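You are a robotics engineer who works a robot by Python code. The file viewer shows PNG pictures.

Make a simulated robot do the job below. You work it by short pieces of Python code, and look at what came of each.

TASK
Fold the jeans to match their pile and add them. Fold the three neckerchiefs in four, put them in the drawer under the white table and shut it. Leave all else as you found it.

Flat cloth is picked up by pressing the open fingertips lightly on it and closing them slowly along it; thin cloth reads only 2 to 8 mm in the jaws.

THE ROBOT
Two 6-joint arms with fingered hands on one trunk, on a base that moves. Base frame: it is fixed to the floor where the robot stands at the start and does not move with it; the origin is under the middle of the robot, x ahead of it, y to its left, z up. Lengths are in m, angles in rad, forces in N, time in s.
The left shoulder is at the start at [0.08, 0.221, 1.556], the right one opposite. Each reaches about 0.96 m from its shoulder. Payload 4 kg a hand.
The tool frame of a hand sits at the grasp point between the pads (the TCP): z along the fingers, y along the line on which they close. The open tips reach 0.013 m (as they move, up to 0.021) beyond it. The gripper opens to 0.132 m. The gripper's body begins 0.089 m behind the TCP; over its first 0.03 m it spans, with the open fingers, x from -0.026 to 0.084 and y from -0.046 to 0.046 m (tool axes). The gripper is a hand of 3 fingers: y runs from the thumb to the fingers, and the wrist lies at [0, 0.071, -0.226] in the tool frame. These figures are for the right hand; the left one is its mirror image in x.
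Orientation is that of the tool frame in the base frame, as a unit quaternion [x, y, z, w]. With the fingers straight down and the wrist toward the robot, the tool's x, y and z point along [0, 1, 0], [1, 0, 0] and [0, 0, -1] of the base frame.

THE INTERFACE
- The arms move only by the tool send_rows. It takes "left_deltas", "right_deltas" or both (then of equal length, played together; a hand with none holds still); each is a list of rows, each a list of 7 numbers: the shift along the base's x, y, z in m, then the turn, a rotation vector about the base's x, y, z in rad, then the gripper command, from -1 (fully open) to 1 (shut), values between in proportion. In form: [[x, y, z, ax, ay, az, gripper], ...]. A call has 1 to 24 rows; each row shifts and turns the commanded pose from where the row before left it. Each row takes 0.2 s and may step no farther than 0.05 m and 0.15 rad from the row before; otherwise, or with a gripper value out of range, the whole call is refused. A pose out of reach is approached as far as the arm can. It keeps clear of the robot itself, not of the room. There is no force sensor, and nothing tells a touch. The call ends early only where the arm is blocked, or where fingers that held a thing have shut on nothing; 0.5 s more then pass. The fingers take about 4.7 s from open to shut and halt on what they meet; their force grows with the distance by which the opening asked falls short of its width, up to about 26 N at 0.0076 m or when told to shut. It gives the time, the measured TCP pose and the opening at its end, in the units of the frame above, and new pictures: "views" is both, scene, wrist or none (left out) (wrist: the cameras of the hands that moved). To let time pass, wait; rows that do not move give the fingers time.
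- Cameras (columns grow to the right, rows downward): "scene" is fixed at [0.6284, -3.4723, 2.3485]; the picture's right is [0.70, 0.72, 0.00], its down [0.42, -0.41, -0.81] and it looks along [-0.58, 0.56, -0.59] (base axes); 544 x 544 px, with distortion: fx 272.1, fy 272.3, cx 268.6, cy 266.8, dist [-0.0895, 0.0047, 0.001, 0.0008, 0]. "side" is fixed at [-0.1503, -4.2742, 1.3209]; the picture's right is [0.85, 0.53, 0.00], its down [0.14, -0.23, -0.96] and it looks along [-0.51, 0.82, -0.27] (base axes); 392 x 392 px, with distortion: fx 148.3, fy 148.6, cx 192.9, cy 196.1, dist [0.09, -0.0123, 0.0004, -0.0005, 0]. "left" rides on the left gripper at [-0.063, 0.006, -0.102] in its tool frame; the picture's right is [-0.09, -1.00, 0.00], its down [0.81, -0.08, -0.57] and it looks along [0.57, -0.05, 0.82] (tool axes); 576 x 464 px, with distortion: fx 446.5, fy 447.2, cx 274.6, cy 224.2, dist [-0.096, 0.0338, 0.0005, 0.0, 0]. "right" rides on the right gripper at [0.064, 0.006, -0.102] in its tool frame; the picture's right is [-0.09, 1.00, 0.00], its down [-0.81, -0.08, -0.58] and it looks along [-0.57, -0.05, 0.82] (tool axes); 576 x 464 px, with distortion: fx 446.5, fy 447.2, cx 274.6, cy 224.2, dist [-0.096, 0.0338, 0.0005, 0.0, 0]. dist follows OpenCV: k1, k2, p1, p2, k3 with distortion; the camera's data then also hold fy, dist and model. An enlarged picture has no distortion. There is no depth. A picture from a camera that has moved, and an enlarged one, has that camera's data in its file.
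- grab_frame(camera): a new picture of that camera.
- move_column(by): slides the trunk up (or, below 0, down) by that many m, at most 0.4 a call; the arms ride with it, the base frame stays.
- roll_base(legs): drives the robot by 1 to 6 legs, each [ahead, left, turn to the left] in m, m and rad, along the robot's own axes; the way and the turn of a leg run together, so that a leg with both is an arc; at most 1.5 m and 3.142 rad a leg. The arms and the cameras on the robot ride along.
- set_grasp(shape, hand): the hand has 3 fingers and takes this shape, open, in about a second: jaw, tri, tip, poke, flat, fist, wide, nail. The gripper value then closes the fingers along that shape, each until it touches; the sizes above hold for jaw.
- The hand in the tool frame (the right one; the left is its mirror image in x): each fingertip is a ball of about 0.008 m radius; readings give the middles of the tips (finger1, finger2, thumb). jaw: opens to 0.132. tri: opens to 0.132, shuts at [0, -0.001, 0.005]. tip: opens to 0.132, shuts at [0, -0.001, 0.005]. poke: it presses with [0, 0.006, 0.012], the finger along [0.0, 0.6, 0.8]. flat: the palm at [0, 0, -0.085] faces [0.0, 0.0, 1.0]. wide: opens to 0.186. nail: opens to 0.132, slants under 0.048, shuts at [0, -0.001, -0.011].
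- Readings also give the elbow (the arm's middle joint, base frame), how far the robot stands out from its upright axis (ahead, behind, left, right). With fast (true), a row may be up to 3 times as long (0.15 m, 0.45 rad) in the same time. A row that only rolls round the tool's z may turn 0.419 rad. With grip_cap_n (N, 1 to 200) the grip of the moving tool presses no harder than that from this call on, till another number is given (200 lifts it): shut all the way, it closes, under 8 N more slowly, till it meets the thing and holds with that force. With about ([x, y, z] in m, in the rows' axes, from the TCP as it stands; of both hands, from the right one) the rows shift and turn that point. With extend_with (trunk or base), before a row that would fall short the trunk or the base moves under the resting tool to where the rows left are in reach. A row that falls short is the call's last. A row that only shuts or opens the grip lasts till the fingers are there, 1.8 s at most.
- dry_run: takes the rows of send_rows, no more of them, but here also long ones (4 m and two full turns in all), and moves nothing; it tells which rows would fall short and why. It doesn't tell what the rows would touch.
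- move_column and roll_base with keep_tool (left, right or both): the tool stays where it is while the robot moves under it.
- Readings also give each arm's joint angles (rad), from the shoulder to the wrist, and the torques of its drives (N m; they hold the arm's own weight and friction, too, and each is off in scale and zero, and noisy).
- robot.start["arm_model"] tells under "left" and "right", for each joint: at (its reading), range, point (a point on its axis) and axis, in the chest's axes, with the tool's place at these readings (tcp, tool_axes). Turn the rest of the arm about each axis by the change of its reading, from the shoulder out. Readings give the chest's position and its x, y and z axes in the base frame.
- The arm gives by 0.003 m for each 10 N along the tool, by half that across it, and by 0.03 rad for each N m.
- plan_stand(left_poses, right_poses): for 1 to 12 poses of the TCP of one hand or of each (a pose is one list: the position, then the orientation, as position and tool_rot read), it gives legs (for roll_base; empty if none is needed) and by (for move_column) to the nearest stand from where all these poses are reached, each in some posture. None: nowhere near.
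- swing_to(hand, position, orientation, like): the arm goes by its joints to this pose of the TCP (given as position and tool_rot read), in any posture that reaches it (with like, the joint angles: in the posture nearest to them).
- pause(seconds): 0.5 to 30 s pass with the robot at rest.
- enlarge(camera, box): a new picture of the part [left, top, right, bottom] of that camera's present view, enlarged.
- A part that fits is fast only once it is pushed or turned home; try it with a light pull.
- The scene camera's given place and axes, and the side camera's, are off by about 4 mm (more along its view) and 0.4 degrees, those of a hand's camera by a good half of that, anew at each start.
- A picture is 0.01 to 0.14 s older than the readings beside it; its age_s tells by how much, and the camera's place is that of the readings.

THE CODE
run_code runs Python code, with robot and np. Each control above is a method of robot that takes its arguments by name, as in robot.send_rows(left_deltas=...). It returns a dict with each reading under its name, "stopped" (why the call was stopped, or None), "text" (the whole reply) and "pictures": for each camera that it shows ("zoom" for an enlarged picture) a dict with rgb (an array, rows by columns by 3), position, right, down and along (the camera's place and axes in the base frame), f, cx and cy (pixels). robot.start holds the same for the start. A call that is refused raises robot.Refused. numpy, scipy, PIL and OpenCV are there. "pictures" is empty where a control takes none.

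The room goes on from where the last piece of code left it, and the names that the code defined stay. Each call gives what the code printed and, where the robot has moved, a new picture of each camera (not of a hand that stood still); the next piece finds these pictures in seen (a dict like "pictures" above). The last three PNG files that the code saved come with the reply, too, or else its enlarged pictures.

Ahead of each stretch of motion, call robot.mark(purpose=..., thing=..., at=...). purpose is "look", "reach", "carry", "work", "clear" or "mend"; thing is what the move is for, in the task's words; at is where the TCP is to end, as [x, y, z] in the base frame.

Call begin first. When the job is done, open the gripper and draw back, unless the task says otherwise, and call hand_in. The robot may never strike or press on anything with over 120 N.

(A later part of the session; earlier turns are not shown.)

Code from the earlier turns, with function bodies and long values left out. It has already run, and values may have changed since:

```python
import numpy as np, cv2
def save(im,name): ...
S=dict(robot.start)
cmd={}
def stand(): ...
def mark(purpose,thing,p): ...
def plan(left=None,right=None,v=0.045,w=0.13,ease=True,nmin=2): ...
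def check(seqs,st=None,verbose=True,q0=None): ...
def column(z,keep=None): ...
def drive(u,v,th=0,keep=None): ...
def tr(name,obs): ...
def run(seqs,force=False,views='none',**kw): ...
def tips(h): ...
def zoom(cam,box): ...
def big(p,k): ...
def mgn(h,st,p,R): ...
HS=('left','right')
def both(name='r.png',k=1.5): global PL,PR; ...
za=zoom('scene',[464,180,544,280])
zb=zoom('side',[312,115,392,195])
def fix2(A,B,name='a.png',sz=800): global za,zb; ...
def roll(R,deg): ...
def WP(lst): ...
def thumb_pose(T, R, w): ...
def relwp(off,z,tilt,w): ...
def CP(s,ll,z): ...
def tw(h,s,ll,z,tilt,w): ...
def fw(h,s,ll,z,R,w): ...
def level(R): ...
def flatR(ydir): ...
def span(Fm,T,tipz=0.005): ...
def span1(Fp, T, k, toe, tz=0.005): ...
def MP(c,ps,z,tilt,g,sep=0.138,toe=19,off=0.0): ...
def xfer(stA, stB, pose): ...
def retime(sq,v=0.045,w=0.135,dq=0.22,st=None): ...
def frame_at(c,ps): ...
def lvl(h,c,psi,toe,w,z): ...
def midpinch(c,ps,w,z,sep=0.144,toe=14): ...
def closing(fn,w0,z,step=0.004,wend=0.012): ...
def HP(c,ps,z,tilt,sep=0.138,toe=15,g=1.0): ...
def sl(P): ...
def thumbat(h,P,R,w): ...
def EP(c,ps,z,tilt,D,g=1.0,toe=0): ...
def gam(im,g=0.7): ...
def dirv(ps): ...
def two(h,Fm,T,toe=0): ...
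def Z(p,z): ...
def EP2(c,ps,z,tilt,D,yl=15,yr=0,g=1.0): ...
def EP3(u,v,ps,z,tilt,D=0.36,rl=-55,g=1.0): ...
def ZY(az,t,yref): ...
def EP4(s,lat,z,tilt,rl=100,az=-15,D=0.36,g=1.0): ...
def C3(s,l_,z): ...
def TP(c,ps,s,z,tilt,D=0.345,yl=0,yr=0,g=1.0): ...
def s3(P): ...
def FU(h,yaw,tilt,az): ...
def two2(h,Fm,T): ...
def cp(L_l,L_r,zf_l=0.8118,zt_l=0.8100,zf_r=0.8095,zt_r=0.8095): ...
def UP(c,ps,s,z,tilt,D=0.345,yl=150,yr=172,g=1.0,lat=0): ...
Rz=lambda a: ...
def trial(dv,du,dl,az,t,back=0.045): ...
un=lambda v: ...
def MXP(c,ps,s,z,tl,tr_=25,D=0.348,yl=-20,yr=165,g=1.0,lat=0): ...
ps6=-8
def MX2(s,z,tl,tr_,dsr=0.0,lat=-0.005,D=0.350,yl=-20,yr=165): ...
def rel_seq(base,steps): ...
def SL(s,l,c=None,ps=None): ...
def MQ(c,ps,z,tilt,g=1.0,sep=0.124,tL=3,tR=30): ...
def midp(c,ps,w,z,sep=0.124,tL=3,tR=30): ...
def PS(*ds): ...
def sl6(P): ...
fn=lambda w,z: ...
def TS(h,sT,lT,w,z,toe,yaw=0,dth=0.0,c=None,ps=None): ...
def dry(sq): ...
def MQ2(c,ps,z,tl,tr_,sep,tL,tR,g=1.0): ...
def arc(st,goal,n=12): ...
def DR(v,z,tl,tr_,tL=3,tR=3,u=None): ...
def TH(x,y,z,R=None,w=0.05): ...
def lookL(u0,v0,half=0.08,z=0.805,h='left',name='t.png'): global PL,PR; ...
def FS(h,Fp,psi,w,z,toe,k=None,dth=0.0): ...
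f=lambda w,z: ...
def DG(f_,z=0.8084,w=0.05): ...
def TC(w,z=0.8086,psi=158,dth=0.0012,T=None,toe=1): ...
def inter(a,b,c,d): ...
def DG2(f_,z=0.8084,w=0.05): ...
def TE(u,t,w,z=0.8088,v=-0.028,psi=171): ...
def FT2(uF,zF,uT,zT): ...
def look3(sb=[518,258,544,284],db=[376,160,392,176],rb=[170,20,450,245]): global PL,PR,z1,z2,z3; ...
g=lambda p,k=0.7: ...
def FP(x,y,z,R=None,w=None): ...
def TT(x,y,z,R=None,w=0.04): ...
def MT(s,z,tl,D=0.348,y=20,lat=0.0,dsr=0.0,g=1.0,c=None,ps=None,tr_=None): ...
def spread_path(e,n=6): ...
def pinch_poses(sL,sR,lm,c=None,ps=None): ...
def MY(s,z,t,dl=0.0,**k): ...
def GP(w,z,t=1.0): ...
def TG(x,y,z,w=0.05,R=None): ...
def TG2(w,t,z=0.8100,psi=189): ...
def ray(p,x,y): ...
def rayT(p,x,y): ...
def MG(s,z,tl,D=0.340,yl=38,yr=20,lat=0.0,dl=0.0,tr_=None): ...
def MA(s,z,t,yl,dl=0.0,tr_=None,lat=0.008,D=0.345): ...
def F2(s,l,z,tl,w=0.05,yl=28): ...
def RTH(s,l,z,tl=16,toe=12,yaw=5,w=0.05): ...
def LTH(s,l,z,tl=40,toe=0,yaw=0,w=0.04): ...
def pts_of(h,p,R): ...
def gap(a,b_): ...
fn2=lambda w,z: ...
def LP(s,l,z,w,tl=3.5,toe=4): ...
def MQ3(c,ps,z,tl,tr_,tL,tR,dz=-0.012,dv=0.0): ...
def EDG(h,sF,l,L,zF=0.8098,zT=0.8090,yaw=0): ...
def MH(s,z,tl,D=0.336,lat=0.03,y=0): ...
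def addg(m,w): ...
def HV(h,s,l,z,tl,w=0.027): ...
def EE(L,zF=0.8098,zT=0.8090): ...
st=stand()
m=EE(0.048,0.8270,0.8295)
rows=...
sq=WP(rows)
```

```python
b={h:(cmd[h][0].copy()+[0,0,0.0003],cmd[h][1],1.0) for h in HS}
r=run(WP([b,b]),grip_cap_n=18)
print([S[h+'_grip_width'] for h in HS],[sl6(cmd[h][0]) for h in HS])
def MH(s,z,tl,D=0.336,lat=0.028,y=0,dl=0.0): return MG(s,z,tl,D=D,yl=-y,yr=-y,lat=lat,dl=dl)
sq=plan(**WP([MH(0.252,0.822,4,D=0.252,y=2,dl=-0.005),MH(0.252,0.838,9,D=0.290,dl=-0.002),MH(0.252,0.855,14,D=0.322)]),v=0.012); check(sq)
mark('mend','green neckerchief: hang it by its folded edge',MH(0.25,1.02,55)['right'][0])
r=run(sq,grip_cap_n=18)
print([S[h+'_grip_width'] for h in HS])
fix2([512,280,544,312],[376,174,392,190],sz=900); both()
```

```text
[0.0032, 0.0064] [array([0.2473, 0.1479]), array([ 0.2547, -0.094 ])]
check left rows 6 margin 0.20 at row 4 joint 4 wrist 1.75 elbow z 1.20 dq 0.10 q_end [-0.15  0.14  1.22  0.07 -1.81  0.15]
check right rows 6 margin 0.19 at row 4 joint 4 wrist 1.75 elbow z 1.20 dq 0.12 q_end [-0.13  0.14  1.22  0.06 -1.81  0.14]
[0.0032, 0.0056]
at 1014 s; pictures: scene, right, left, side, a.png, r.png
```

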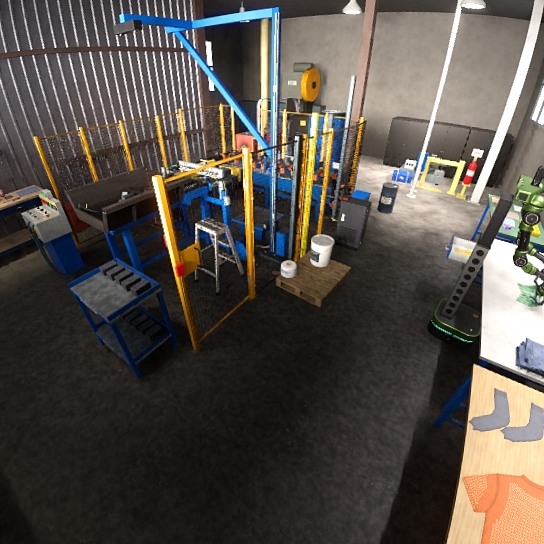

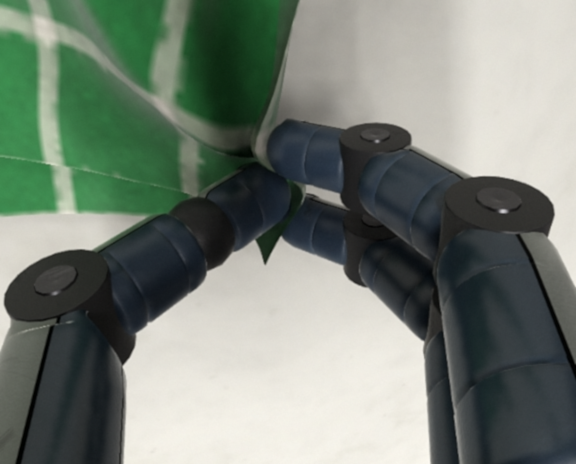

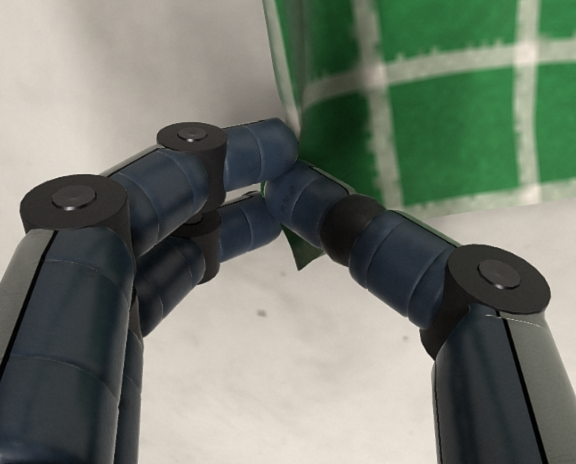

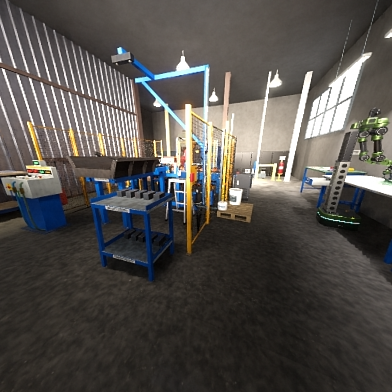

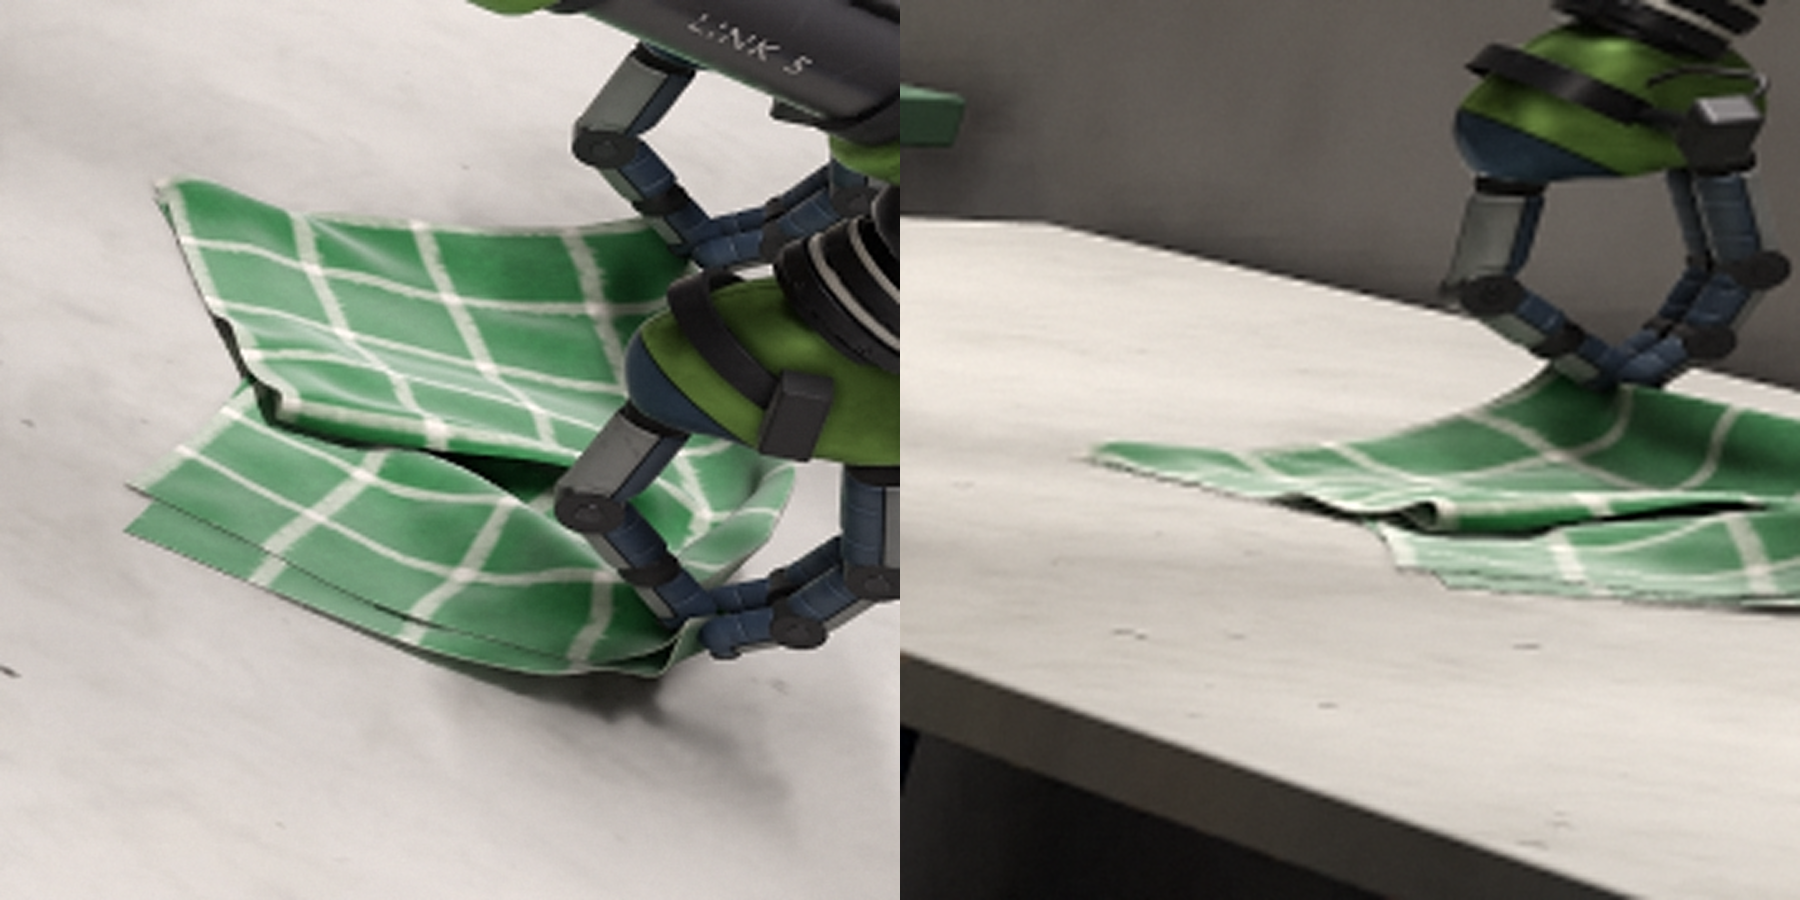

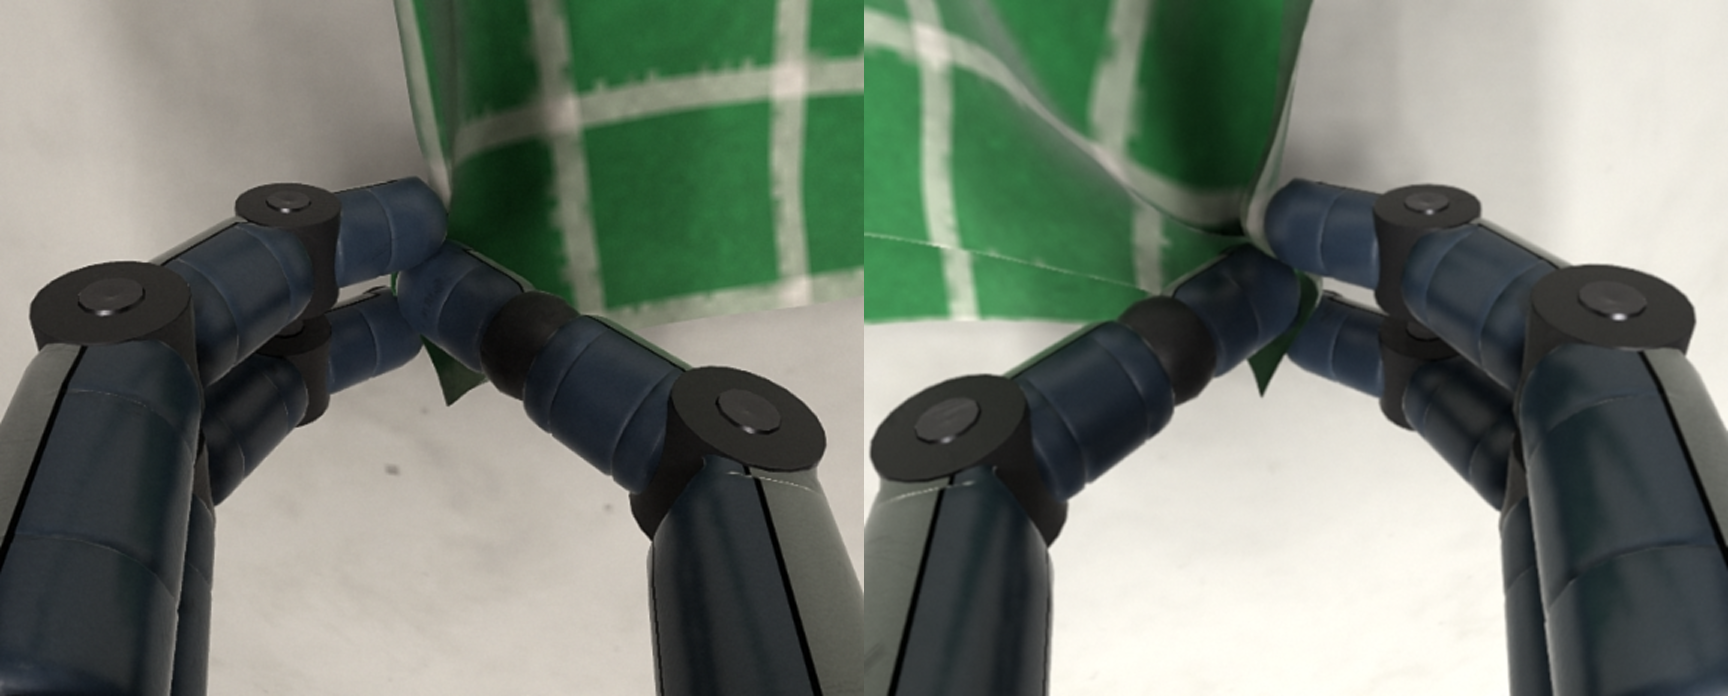

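```python
sq=plan(**WP([MH(0.254,0.92,30,D=0.331),MH(0.256,0.97,42,D=0.333),MH(0.258,1.022,53,D=0.333)]),v=0.02,w=0.1); check(sq)
r=run(sq,grip_cap_n=18)
print([S[h+'_grip_width'] for h in HS])
fix2([520,272,544,312],[378,170,392,190],sz=900); both()
```

```text
check left rows 10 margin 0.20 at row 0 joint 4 wrist 1.52 elbow z 1.19 dq 0.13 q_end [-0.22 -0.29  2.03 -0.05 -1.52  0.21]
check right rows 10 margin 0.20 at row 0 joint 4 wrist 1.51 elbow z 1.19 dq 0.13 q_end [-0.19 -0.29  2.03 -0.04 -1.51  0.18]
[0.0032, 0.0055]
at 1018 s; pictures: scene, right, left, side, a.png, r.png
```

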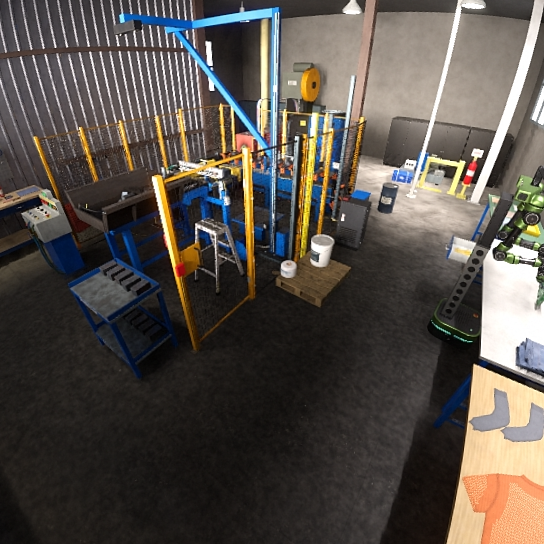

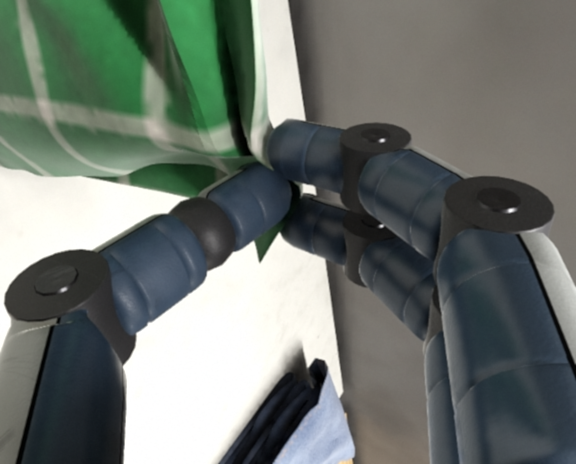

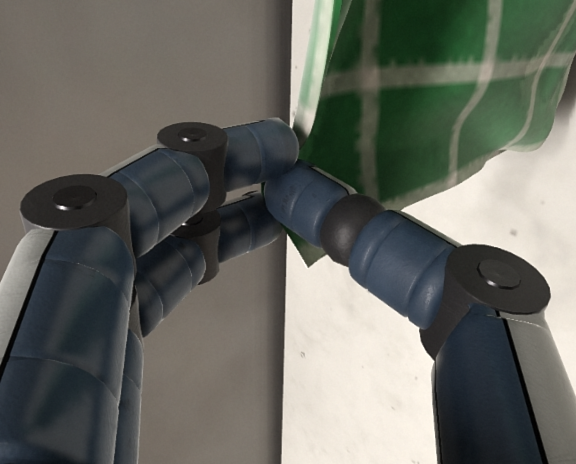

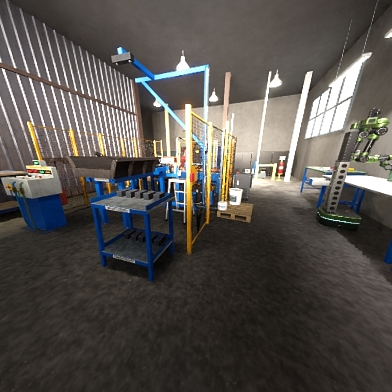

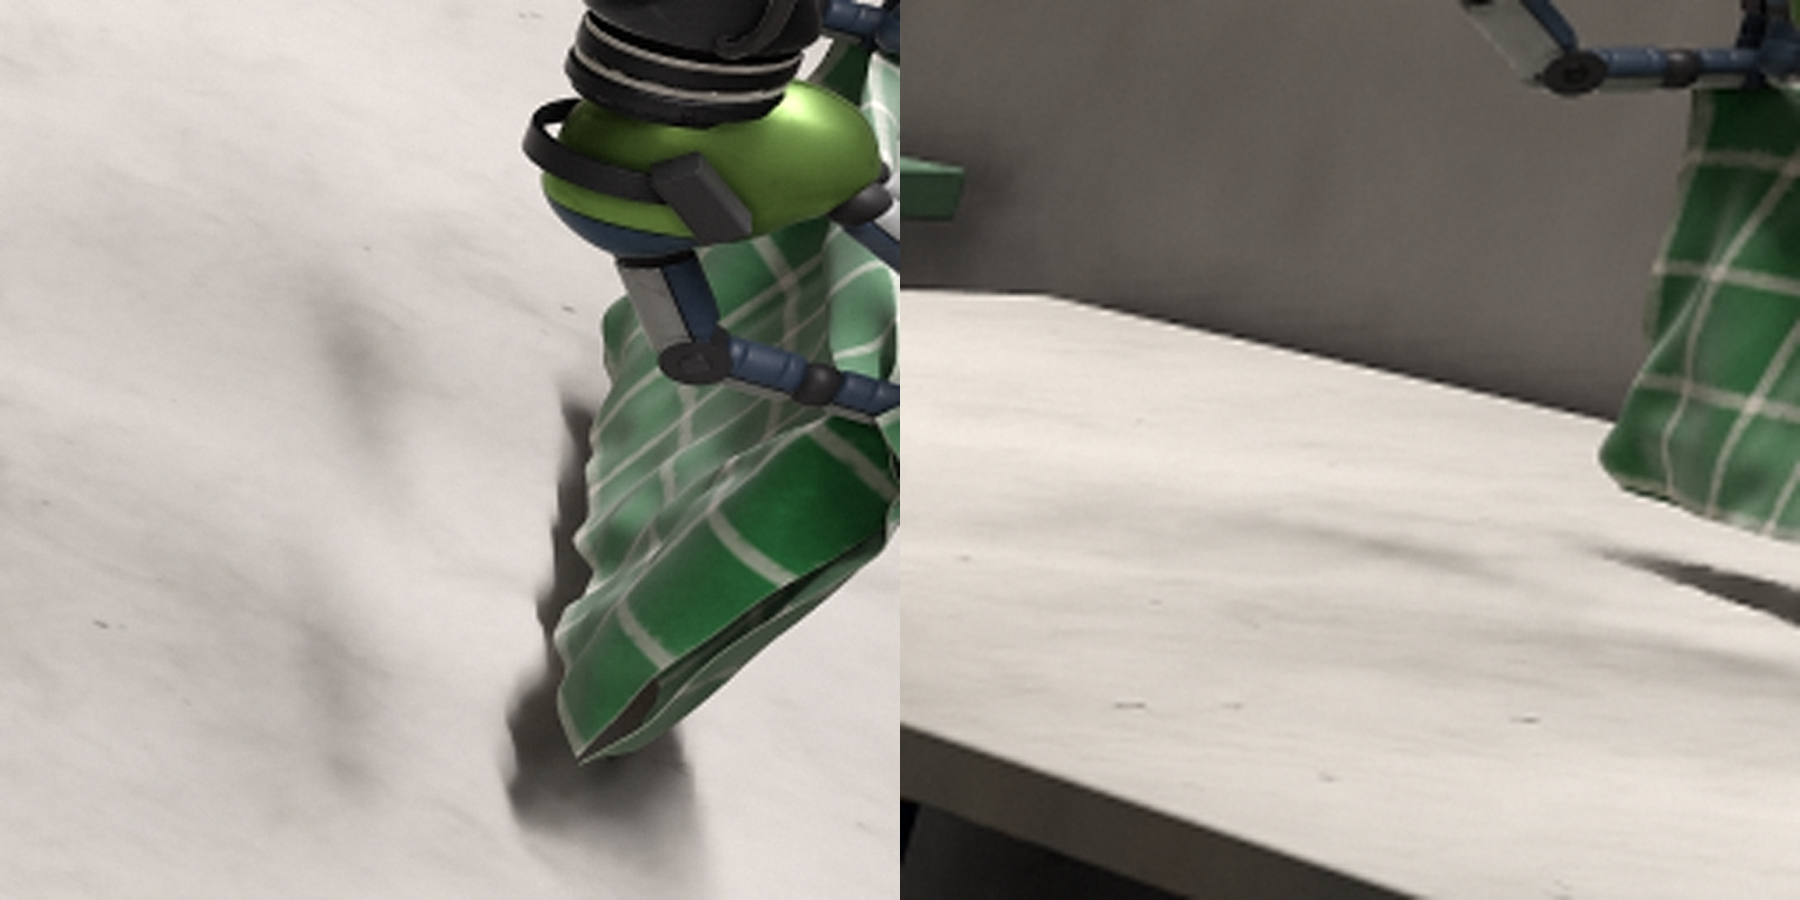

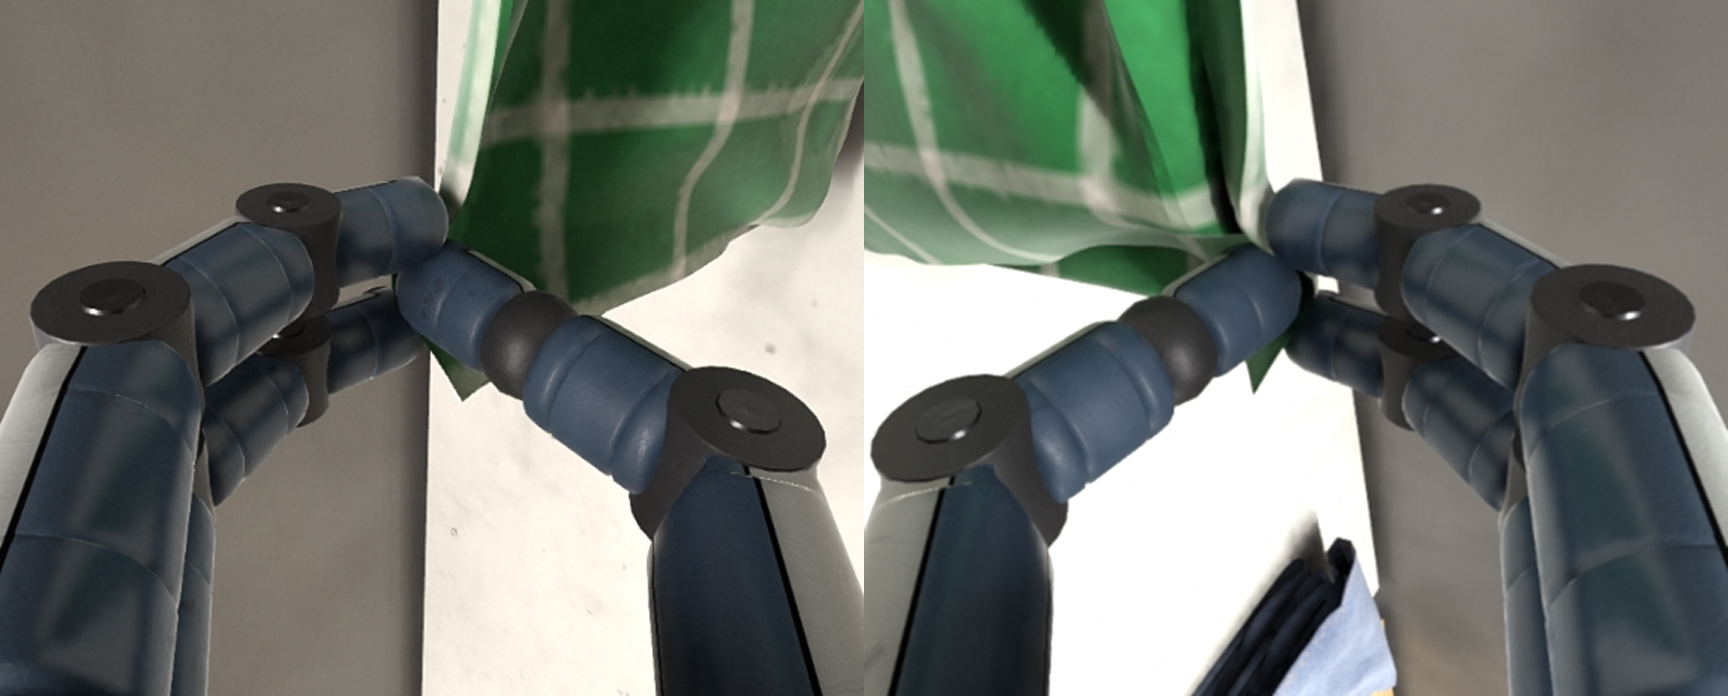

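```python
for sr in (-0.40,-0.42,-0.44):
    b_=SL(sr,0.028); s2=(b_[0],b_[1],np.radians(ps6),1.564)
    print(sr,'start',[(t,round(float(mgn('right',s2,*MH(0.035,1.015,t)['right'][:2])[0]),2)) for t in (44,48,52,56)],
      'mid',[(t,round(float(mgn('right',s2,*MH(0.15,0.94,t)['right'][:2])[0]),2)) for t in (30,38)])
    for zc in (1.52,1.50):
        s3=s2[:3]+(zc,); print('   ',zc,'mid',[(t,round(float(mgn('right',s3,*MH(0.15,0.94-(1.564-zc),t)['right'][:2])[0]),2)) for t in (30,38)],'end',[(t,round(float(mgn('right',s3,*MH(0.247,0.826,t)['right'][:2])[0]),2)) for t in (20,25,30,35)],'rel',[(t,round(float(mgn('right',s3,*MH(0.275,0.845,t)['right'][:2])[0]),2)) for t in (25,30,35,40)])
```

```text
-0.4 start [(44, 0.16), (48, 0.12), (52, 0.08), (56, 0.04)] mid [(30, 0.23), (38, 0.38)]
    1.52 mid [(30, 0.23), (38, 0.38)] end [(20, -0.14), (25, 0.25), (30, 0.4), (35, 0.51)] rel [(25, 0.07), (30, 0.3), (35, 0.43), (40, 0.52)]
    1.5 mid [(30, 0.23), (38, 0.38)] end [(20, 0.22), (25, 0.4), (30, 0.51), (35, 0.58)] rel [(25, 0.29), (30, 0.44), (35, 0.55), (40, 0.63)]
-0.42 start [(44, 0.21), (48, 0.17), (52, 0.13), (56, 0.1)] mid [(30, 0.24), (38, 0.38)]
    1.52 mid [(30, 0.24), (38, 0.38)] end [(20, -9.0), (25, -9.0), (30, 0.22), (35, 0.36)] rel [(25, -9.0), (30, 0.01), (35, 0.26), (40, 0.38)]
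    1.5 mid [(30, 0.24), (38, 0.38)] end [(20, -9.0), (25, 0.21), (30, 0.38), (35, 0.5)] rel [(25, -0.1), (30, 0.26), (35, 0.41), (40, 0.51)]
-0.44 start [(44, 0.27), (48, 0.23), (52, 0.19), (56, 0.15)] mid [(30, 0.26), (38, 0.4)]
    1.52 mid [(30, 0.26), (38, 0.4)] end [(20, -9.0), (25, -9.0), (30, -9.0), (35, 0.16)] rel [(25, -9.0), (30, -9.0), (35, -9.0), (40, 0.18)]
    1.5 mid [(30, 0.26), (38, 0.4)] end [(20, -9.0), (25, -9.0), (30, 0.18), (35, 0.34)] rel [(25, -9.0), (30, -9.0), (35, 0.21), (40, 0.35)]
at 1018 s; pictures: none, as the robot has not moved
```

```python
sq=plan(**WP([MH(0.216,1.015,45,D=0.338)]),v=0.015,w=0.08); check(sq)
mark('mend','green neckerchief: lay the doubled cloth flat again',MH(0.247,0.826,25)['right'][0])
r=run(sq,grip_cap_n=18)
b_=SL(-0.405,0.030); r=drive(b_[0],b_[1],np.radians(ps6)); print(stand(),[sl6(cmd[h][0]) for h in HS],[S[h+'_grip_width'] for h in HS])
fix2([506,268,538,304],[368,170,392,190],sz=900); both()
```

```text
check left rows 4 margin 0.17 at row 3 joint 1 wrist 1.54 elbow z 1.19 dq 0.05 q_end [-0.22 -0.33  2.08 -0.02 -1.68  0.21]
check right rows 4 margin 0.17 at row 3 joint 1 wrist 1.54 elbow z 1.20 dq 0.05 q_end [-0.19 -0.33  2.09 -0.02 -1.67  0.18]
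(np.float64(-0.14795150563249415), np.float64(-0.9038671816041769), np.float64(-0.1342364627549462), 1.5646) [array([0.0469, 0.1939]), array([ 0.047, -0.144])] [0.0032, 0.0055]
at 1024 s; pictures: scene, right, left, side, a.png, r.png
```

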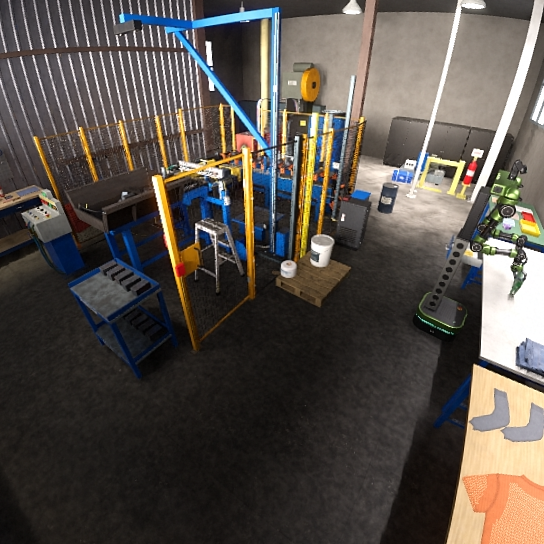

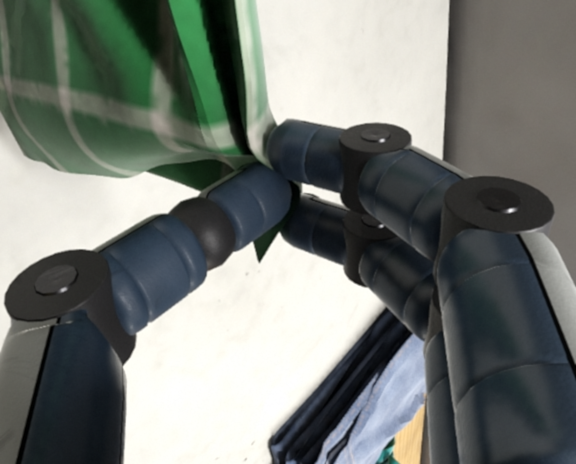

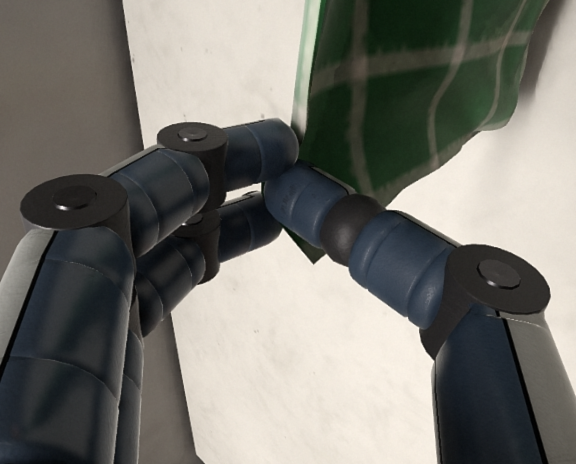

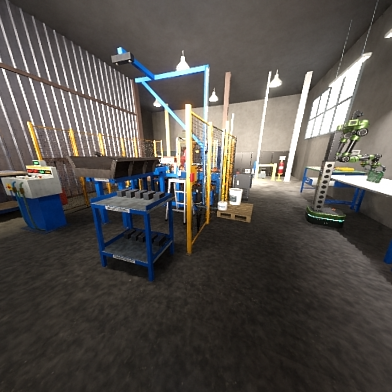

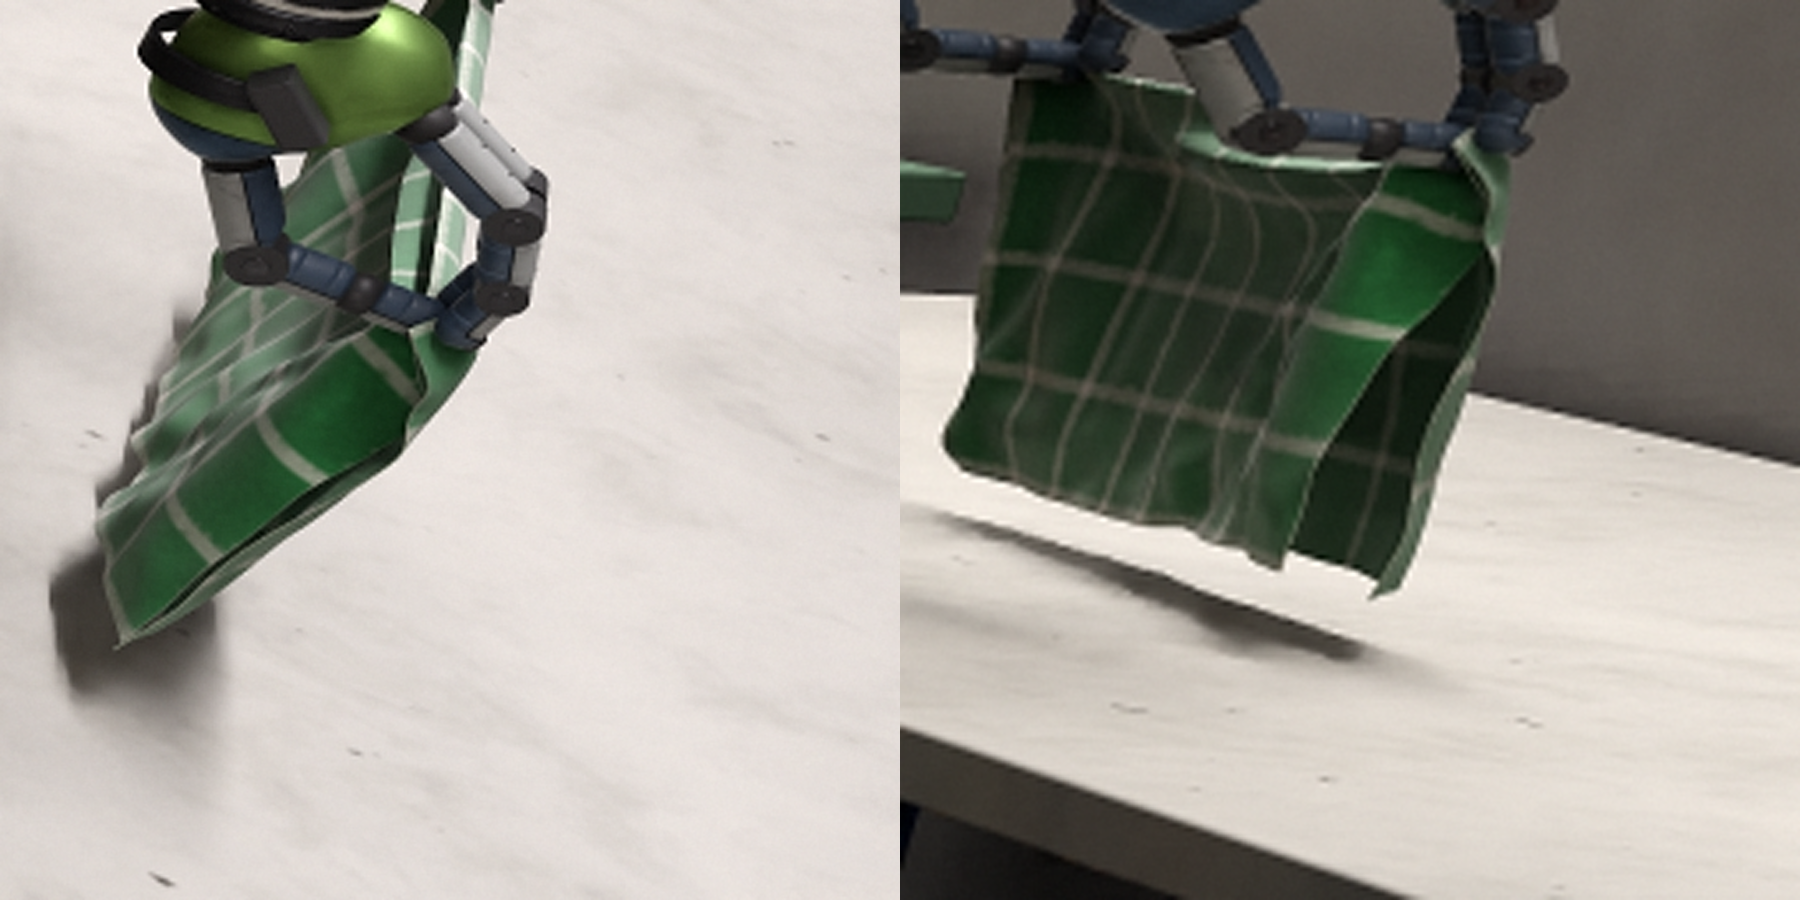

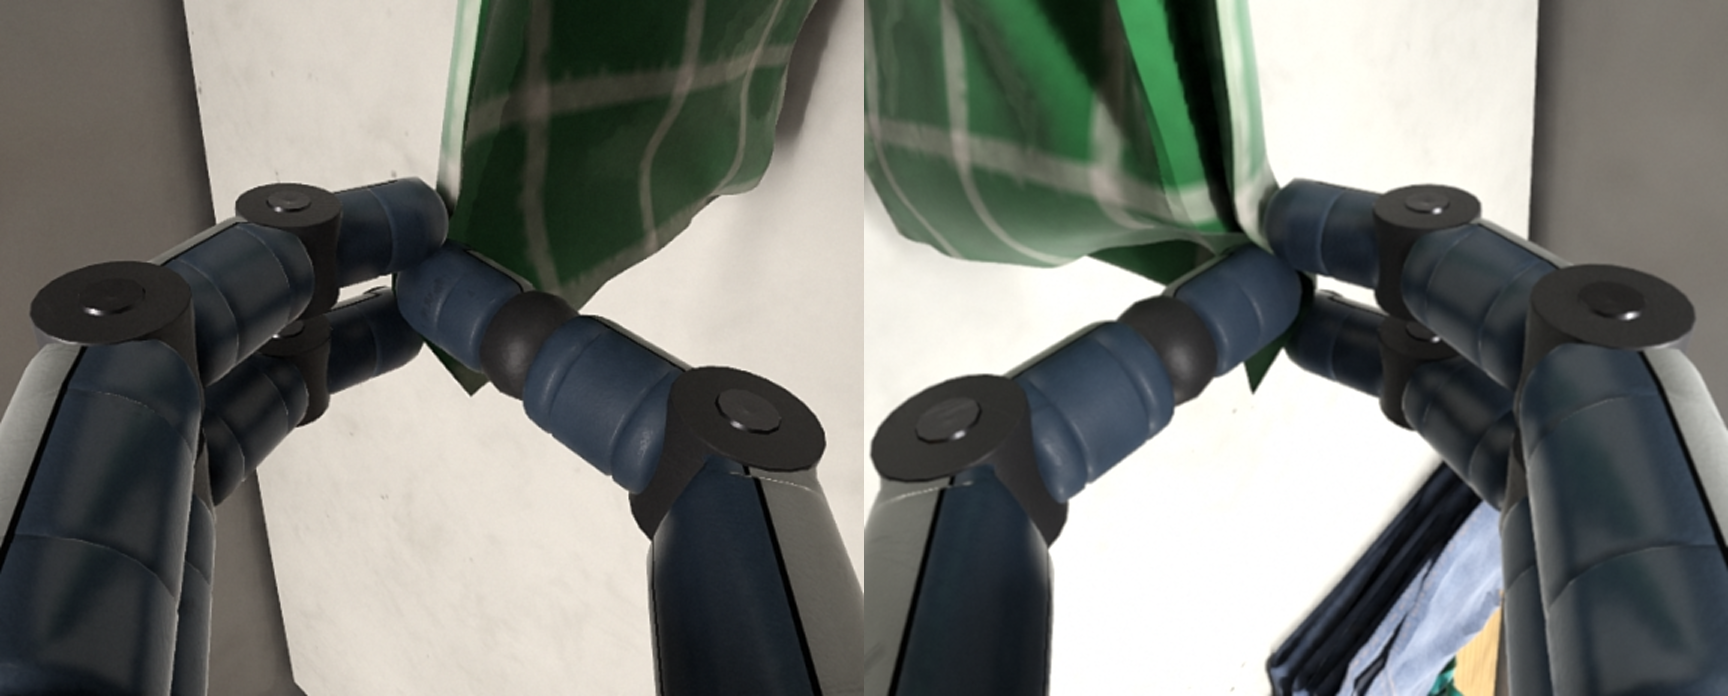

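```python
for nm,a,b_2 in [('top RB',(131,633),(380,570)),('bot RB',(117,648),(470,598)),('top ridge bottom',(105,530),(345,548)),('top edge 2nd',(322,478),(495,342))]:
    try:
        A=tr(nm,[(za,*a),(zb,*b_2)]); print(nm,sl6(A),A[2].round(3))
    except Exception as e: print(e)
z2=zoom('side',[378,176,388,186]); z2=big(z2,1000/z2['rgb'].shape[1]); z3=zoom('scene',[512,280,524,292]); z3=big(z3,1000/z3['rgb'].shape[1]); save(np.hstack([g(z2,0.6)[:1000],g(z3,0.6)[:1000]]),'z3.png')
z1=zoom('right',[0,0,340,270]); z1=big(z1,900/z1['rgb'].shape[0]); save(g(z1,0.7),'z1.png')
```

```text
top RB [ 0.2397 -1.1533  0.8388] [0.0014, 0.0014]
top RB [ 0.0223 -0.1608] 0.839
bot RB [ 0.2397 -1.1856  0.84  ] [0.0135, 0.0135]
bot RB [ 0.0267 -0.1927] 0.84
top ridge bottom [ 0.238  -1.1064  0.8473] [0.0154, 0.0154]
top ridge bottom [ 0.0141 -0.1146] 0.847
top edge 2nd [ 0.261  -1.1424  0.9326] [0.0004, 0.0004]
top edge 2nd [ 0.0419 -0.147 ] 0.933
at 1024 s; pictures: z3.png, z1.png
```

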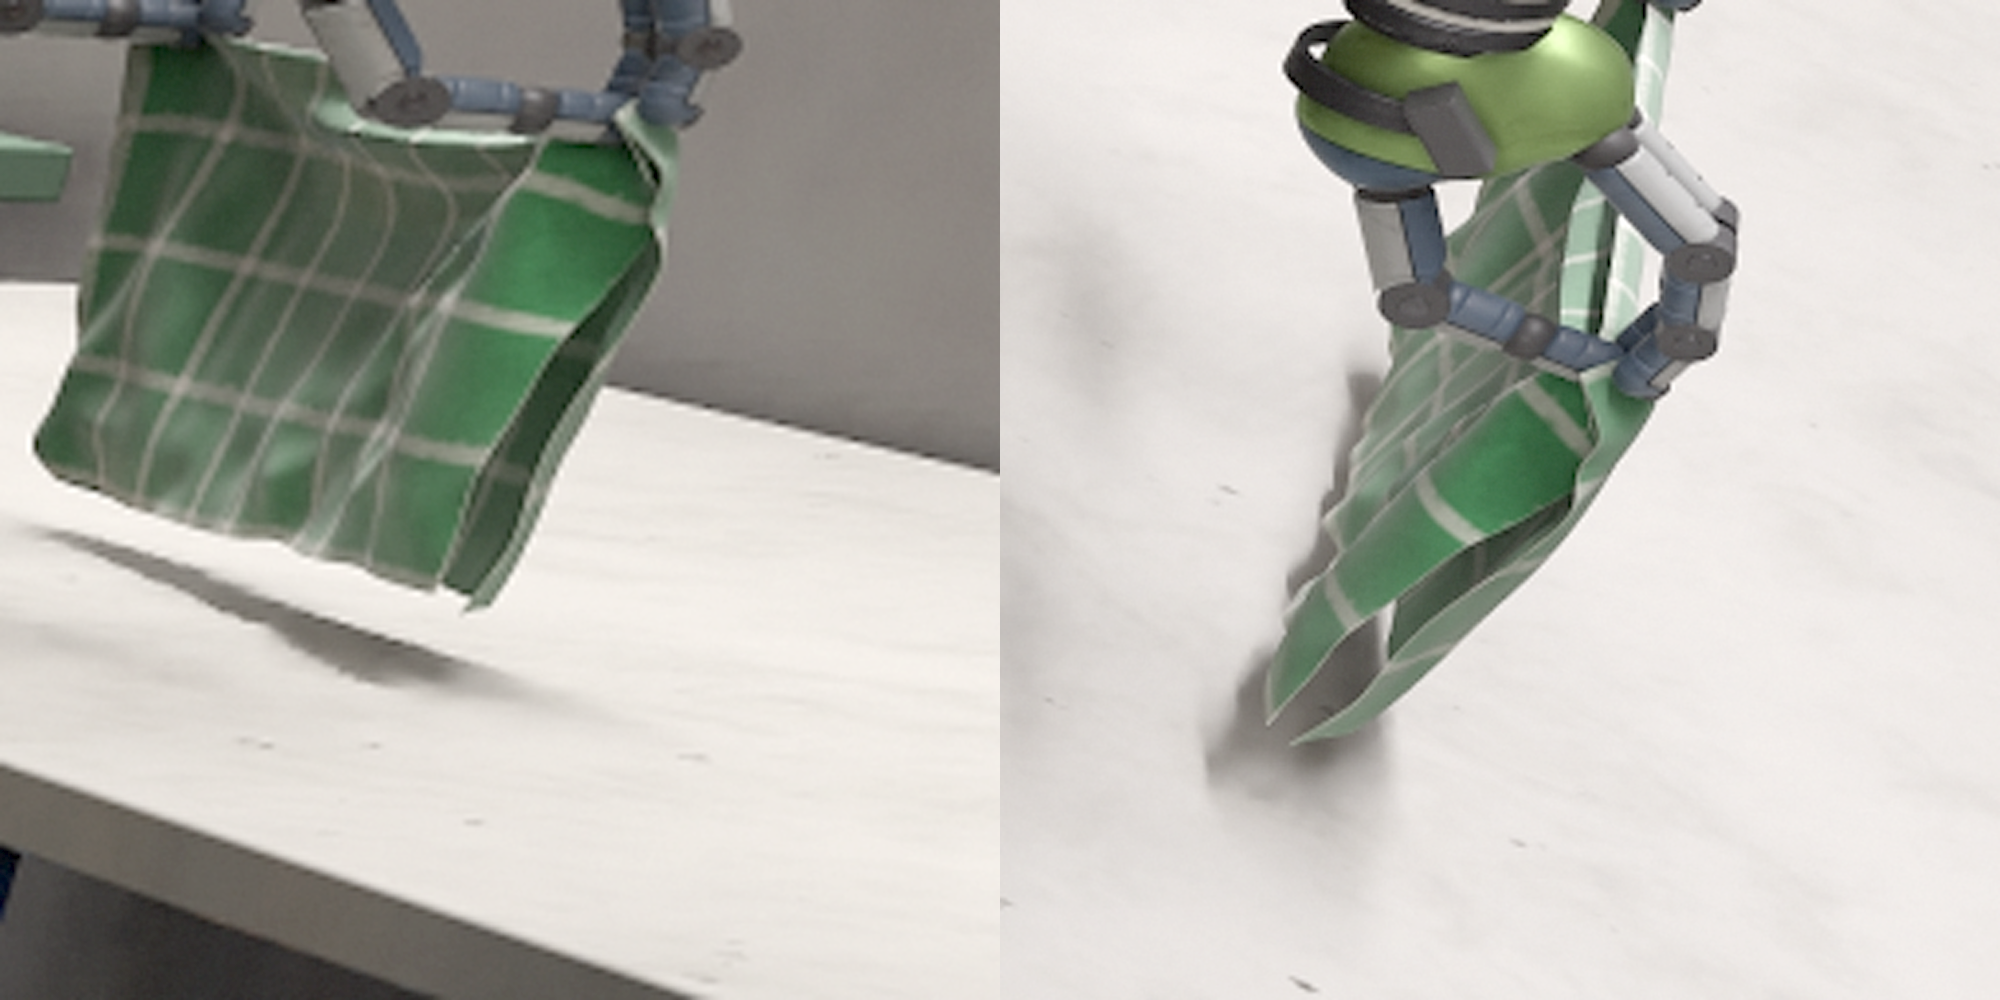

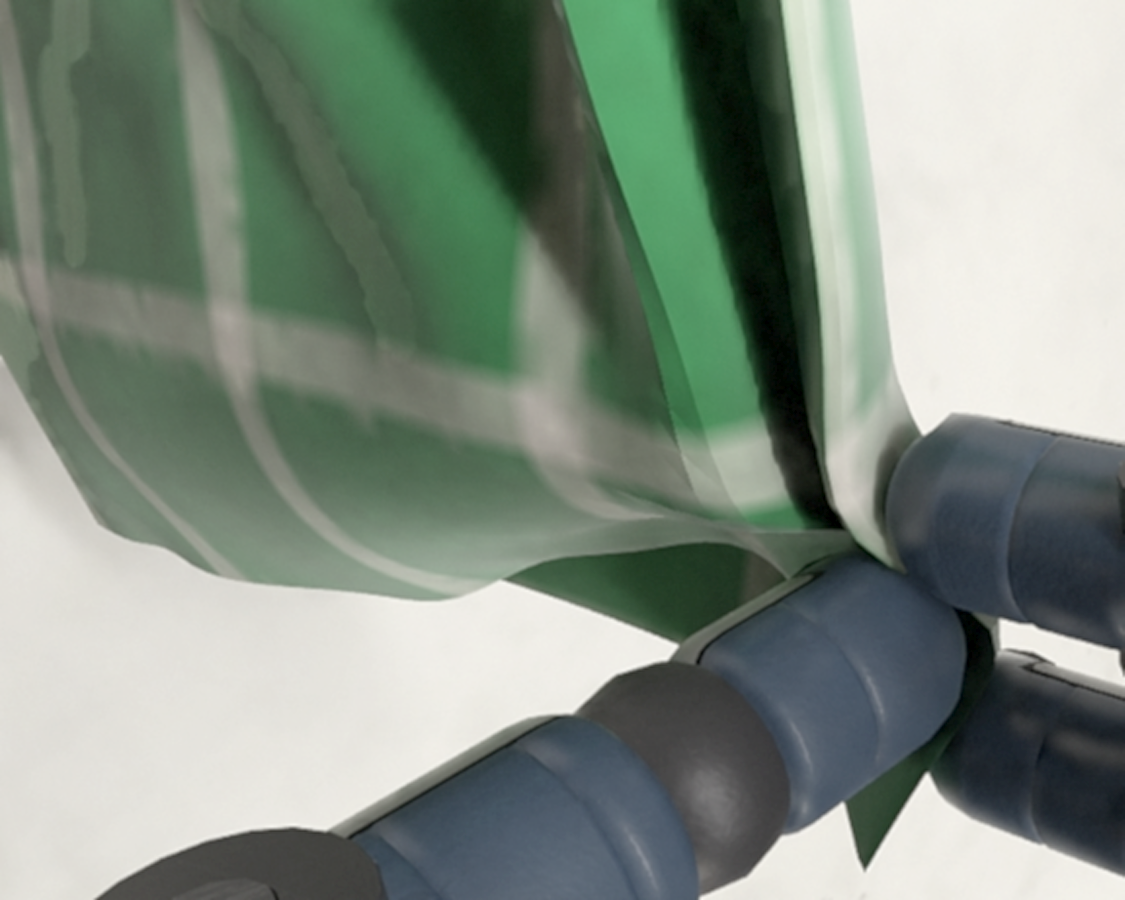

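```python
lt_=0.025
pth=[MH(0.054,0.992,42,D=0.339,lat=lt_),MH(0.082,0.972,39,D=0.339,lat=lt_),MH(0.122,0.955,37,D=0.339,lat=lt_),MH(0.158,0.936,35,D=0.339,lat=lt_)]
sq=plan(**WP(pth),v=0.013,w=0.08); check(sq)
r=run(sq,grip_cap_n=18); print([S[h+'_grip_width'] for h in HS])
fix2([508,276,540,308],[372,174,392,190],sz=900); both()
```

```text
check left rows 12 margin 0.19 at row 0 joint 1 wrist 1.67 elbow z 1.19 dq 0.06 q_end [-0.15  0.07  1.52  0.01 -1.67  0.15]
check right rows 12 margin 0.17 at row 0 joint 1 wrist 1.67 elbow z 1.19 dq 0.06 q_end [-0.1   0.06  1.53  0.01 -1.68  0.11]
[0.0032, 0.0055]
at 1027 s; pictures: scene, right, left, side, a.png, r.png
```

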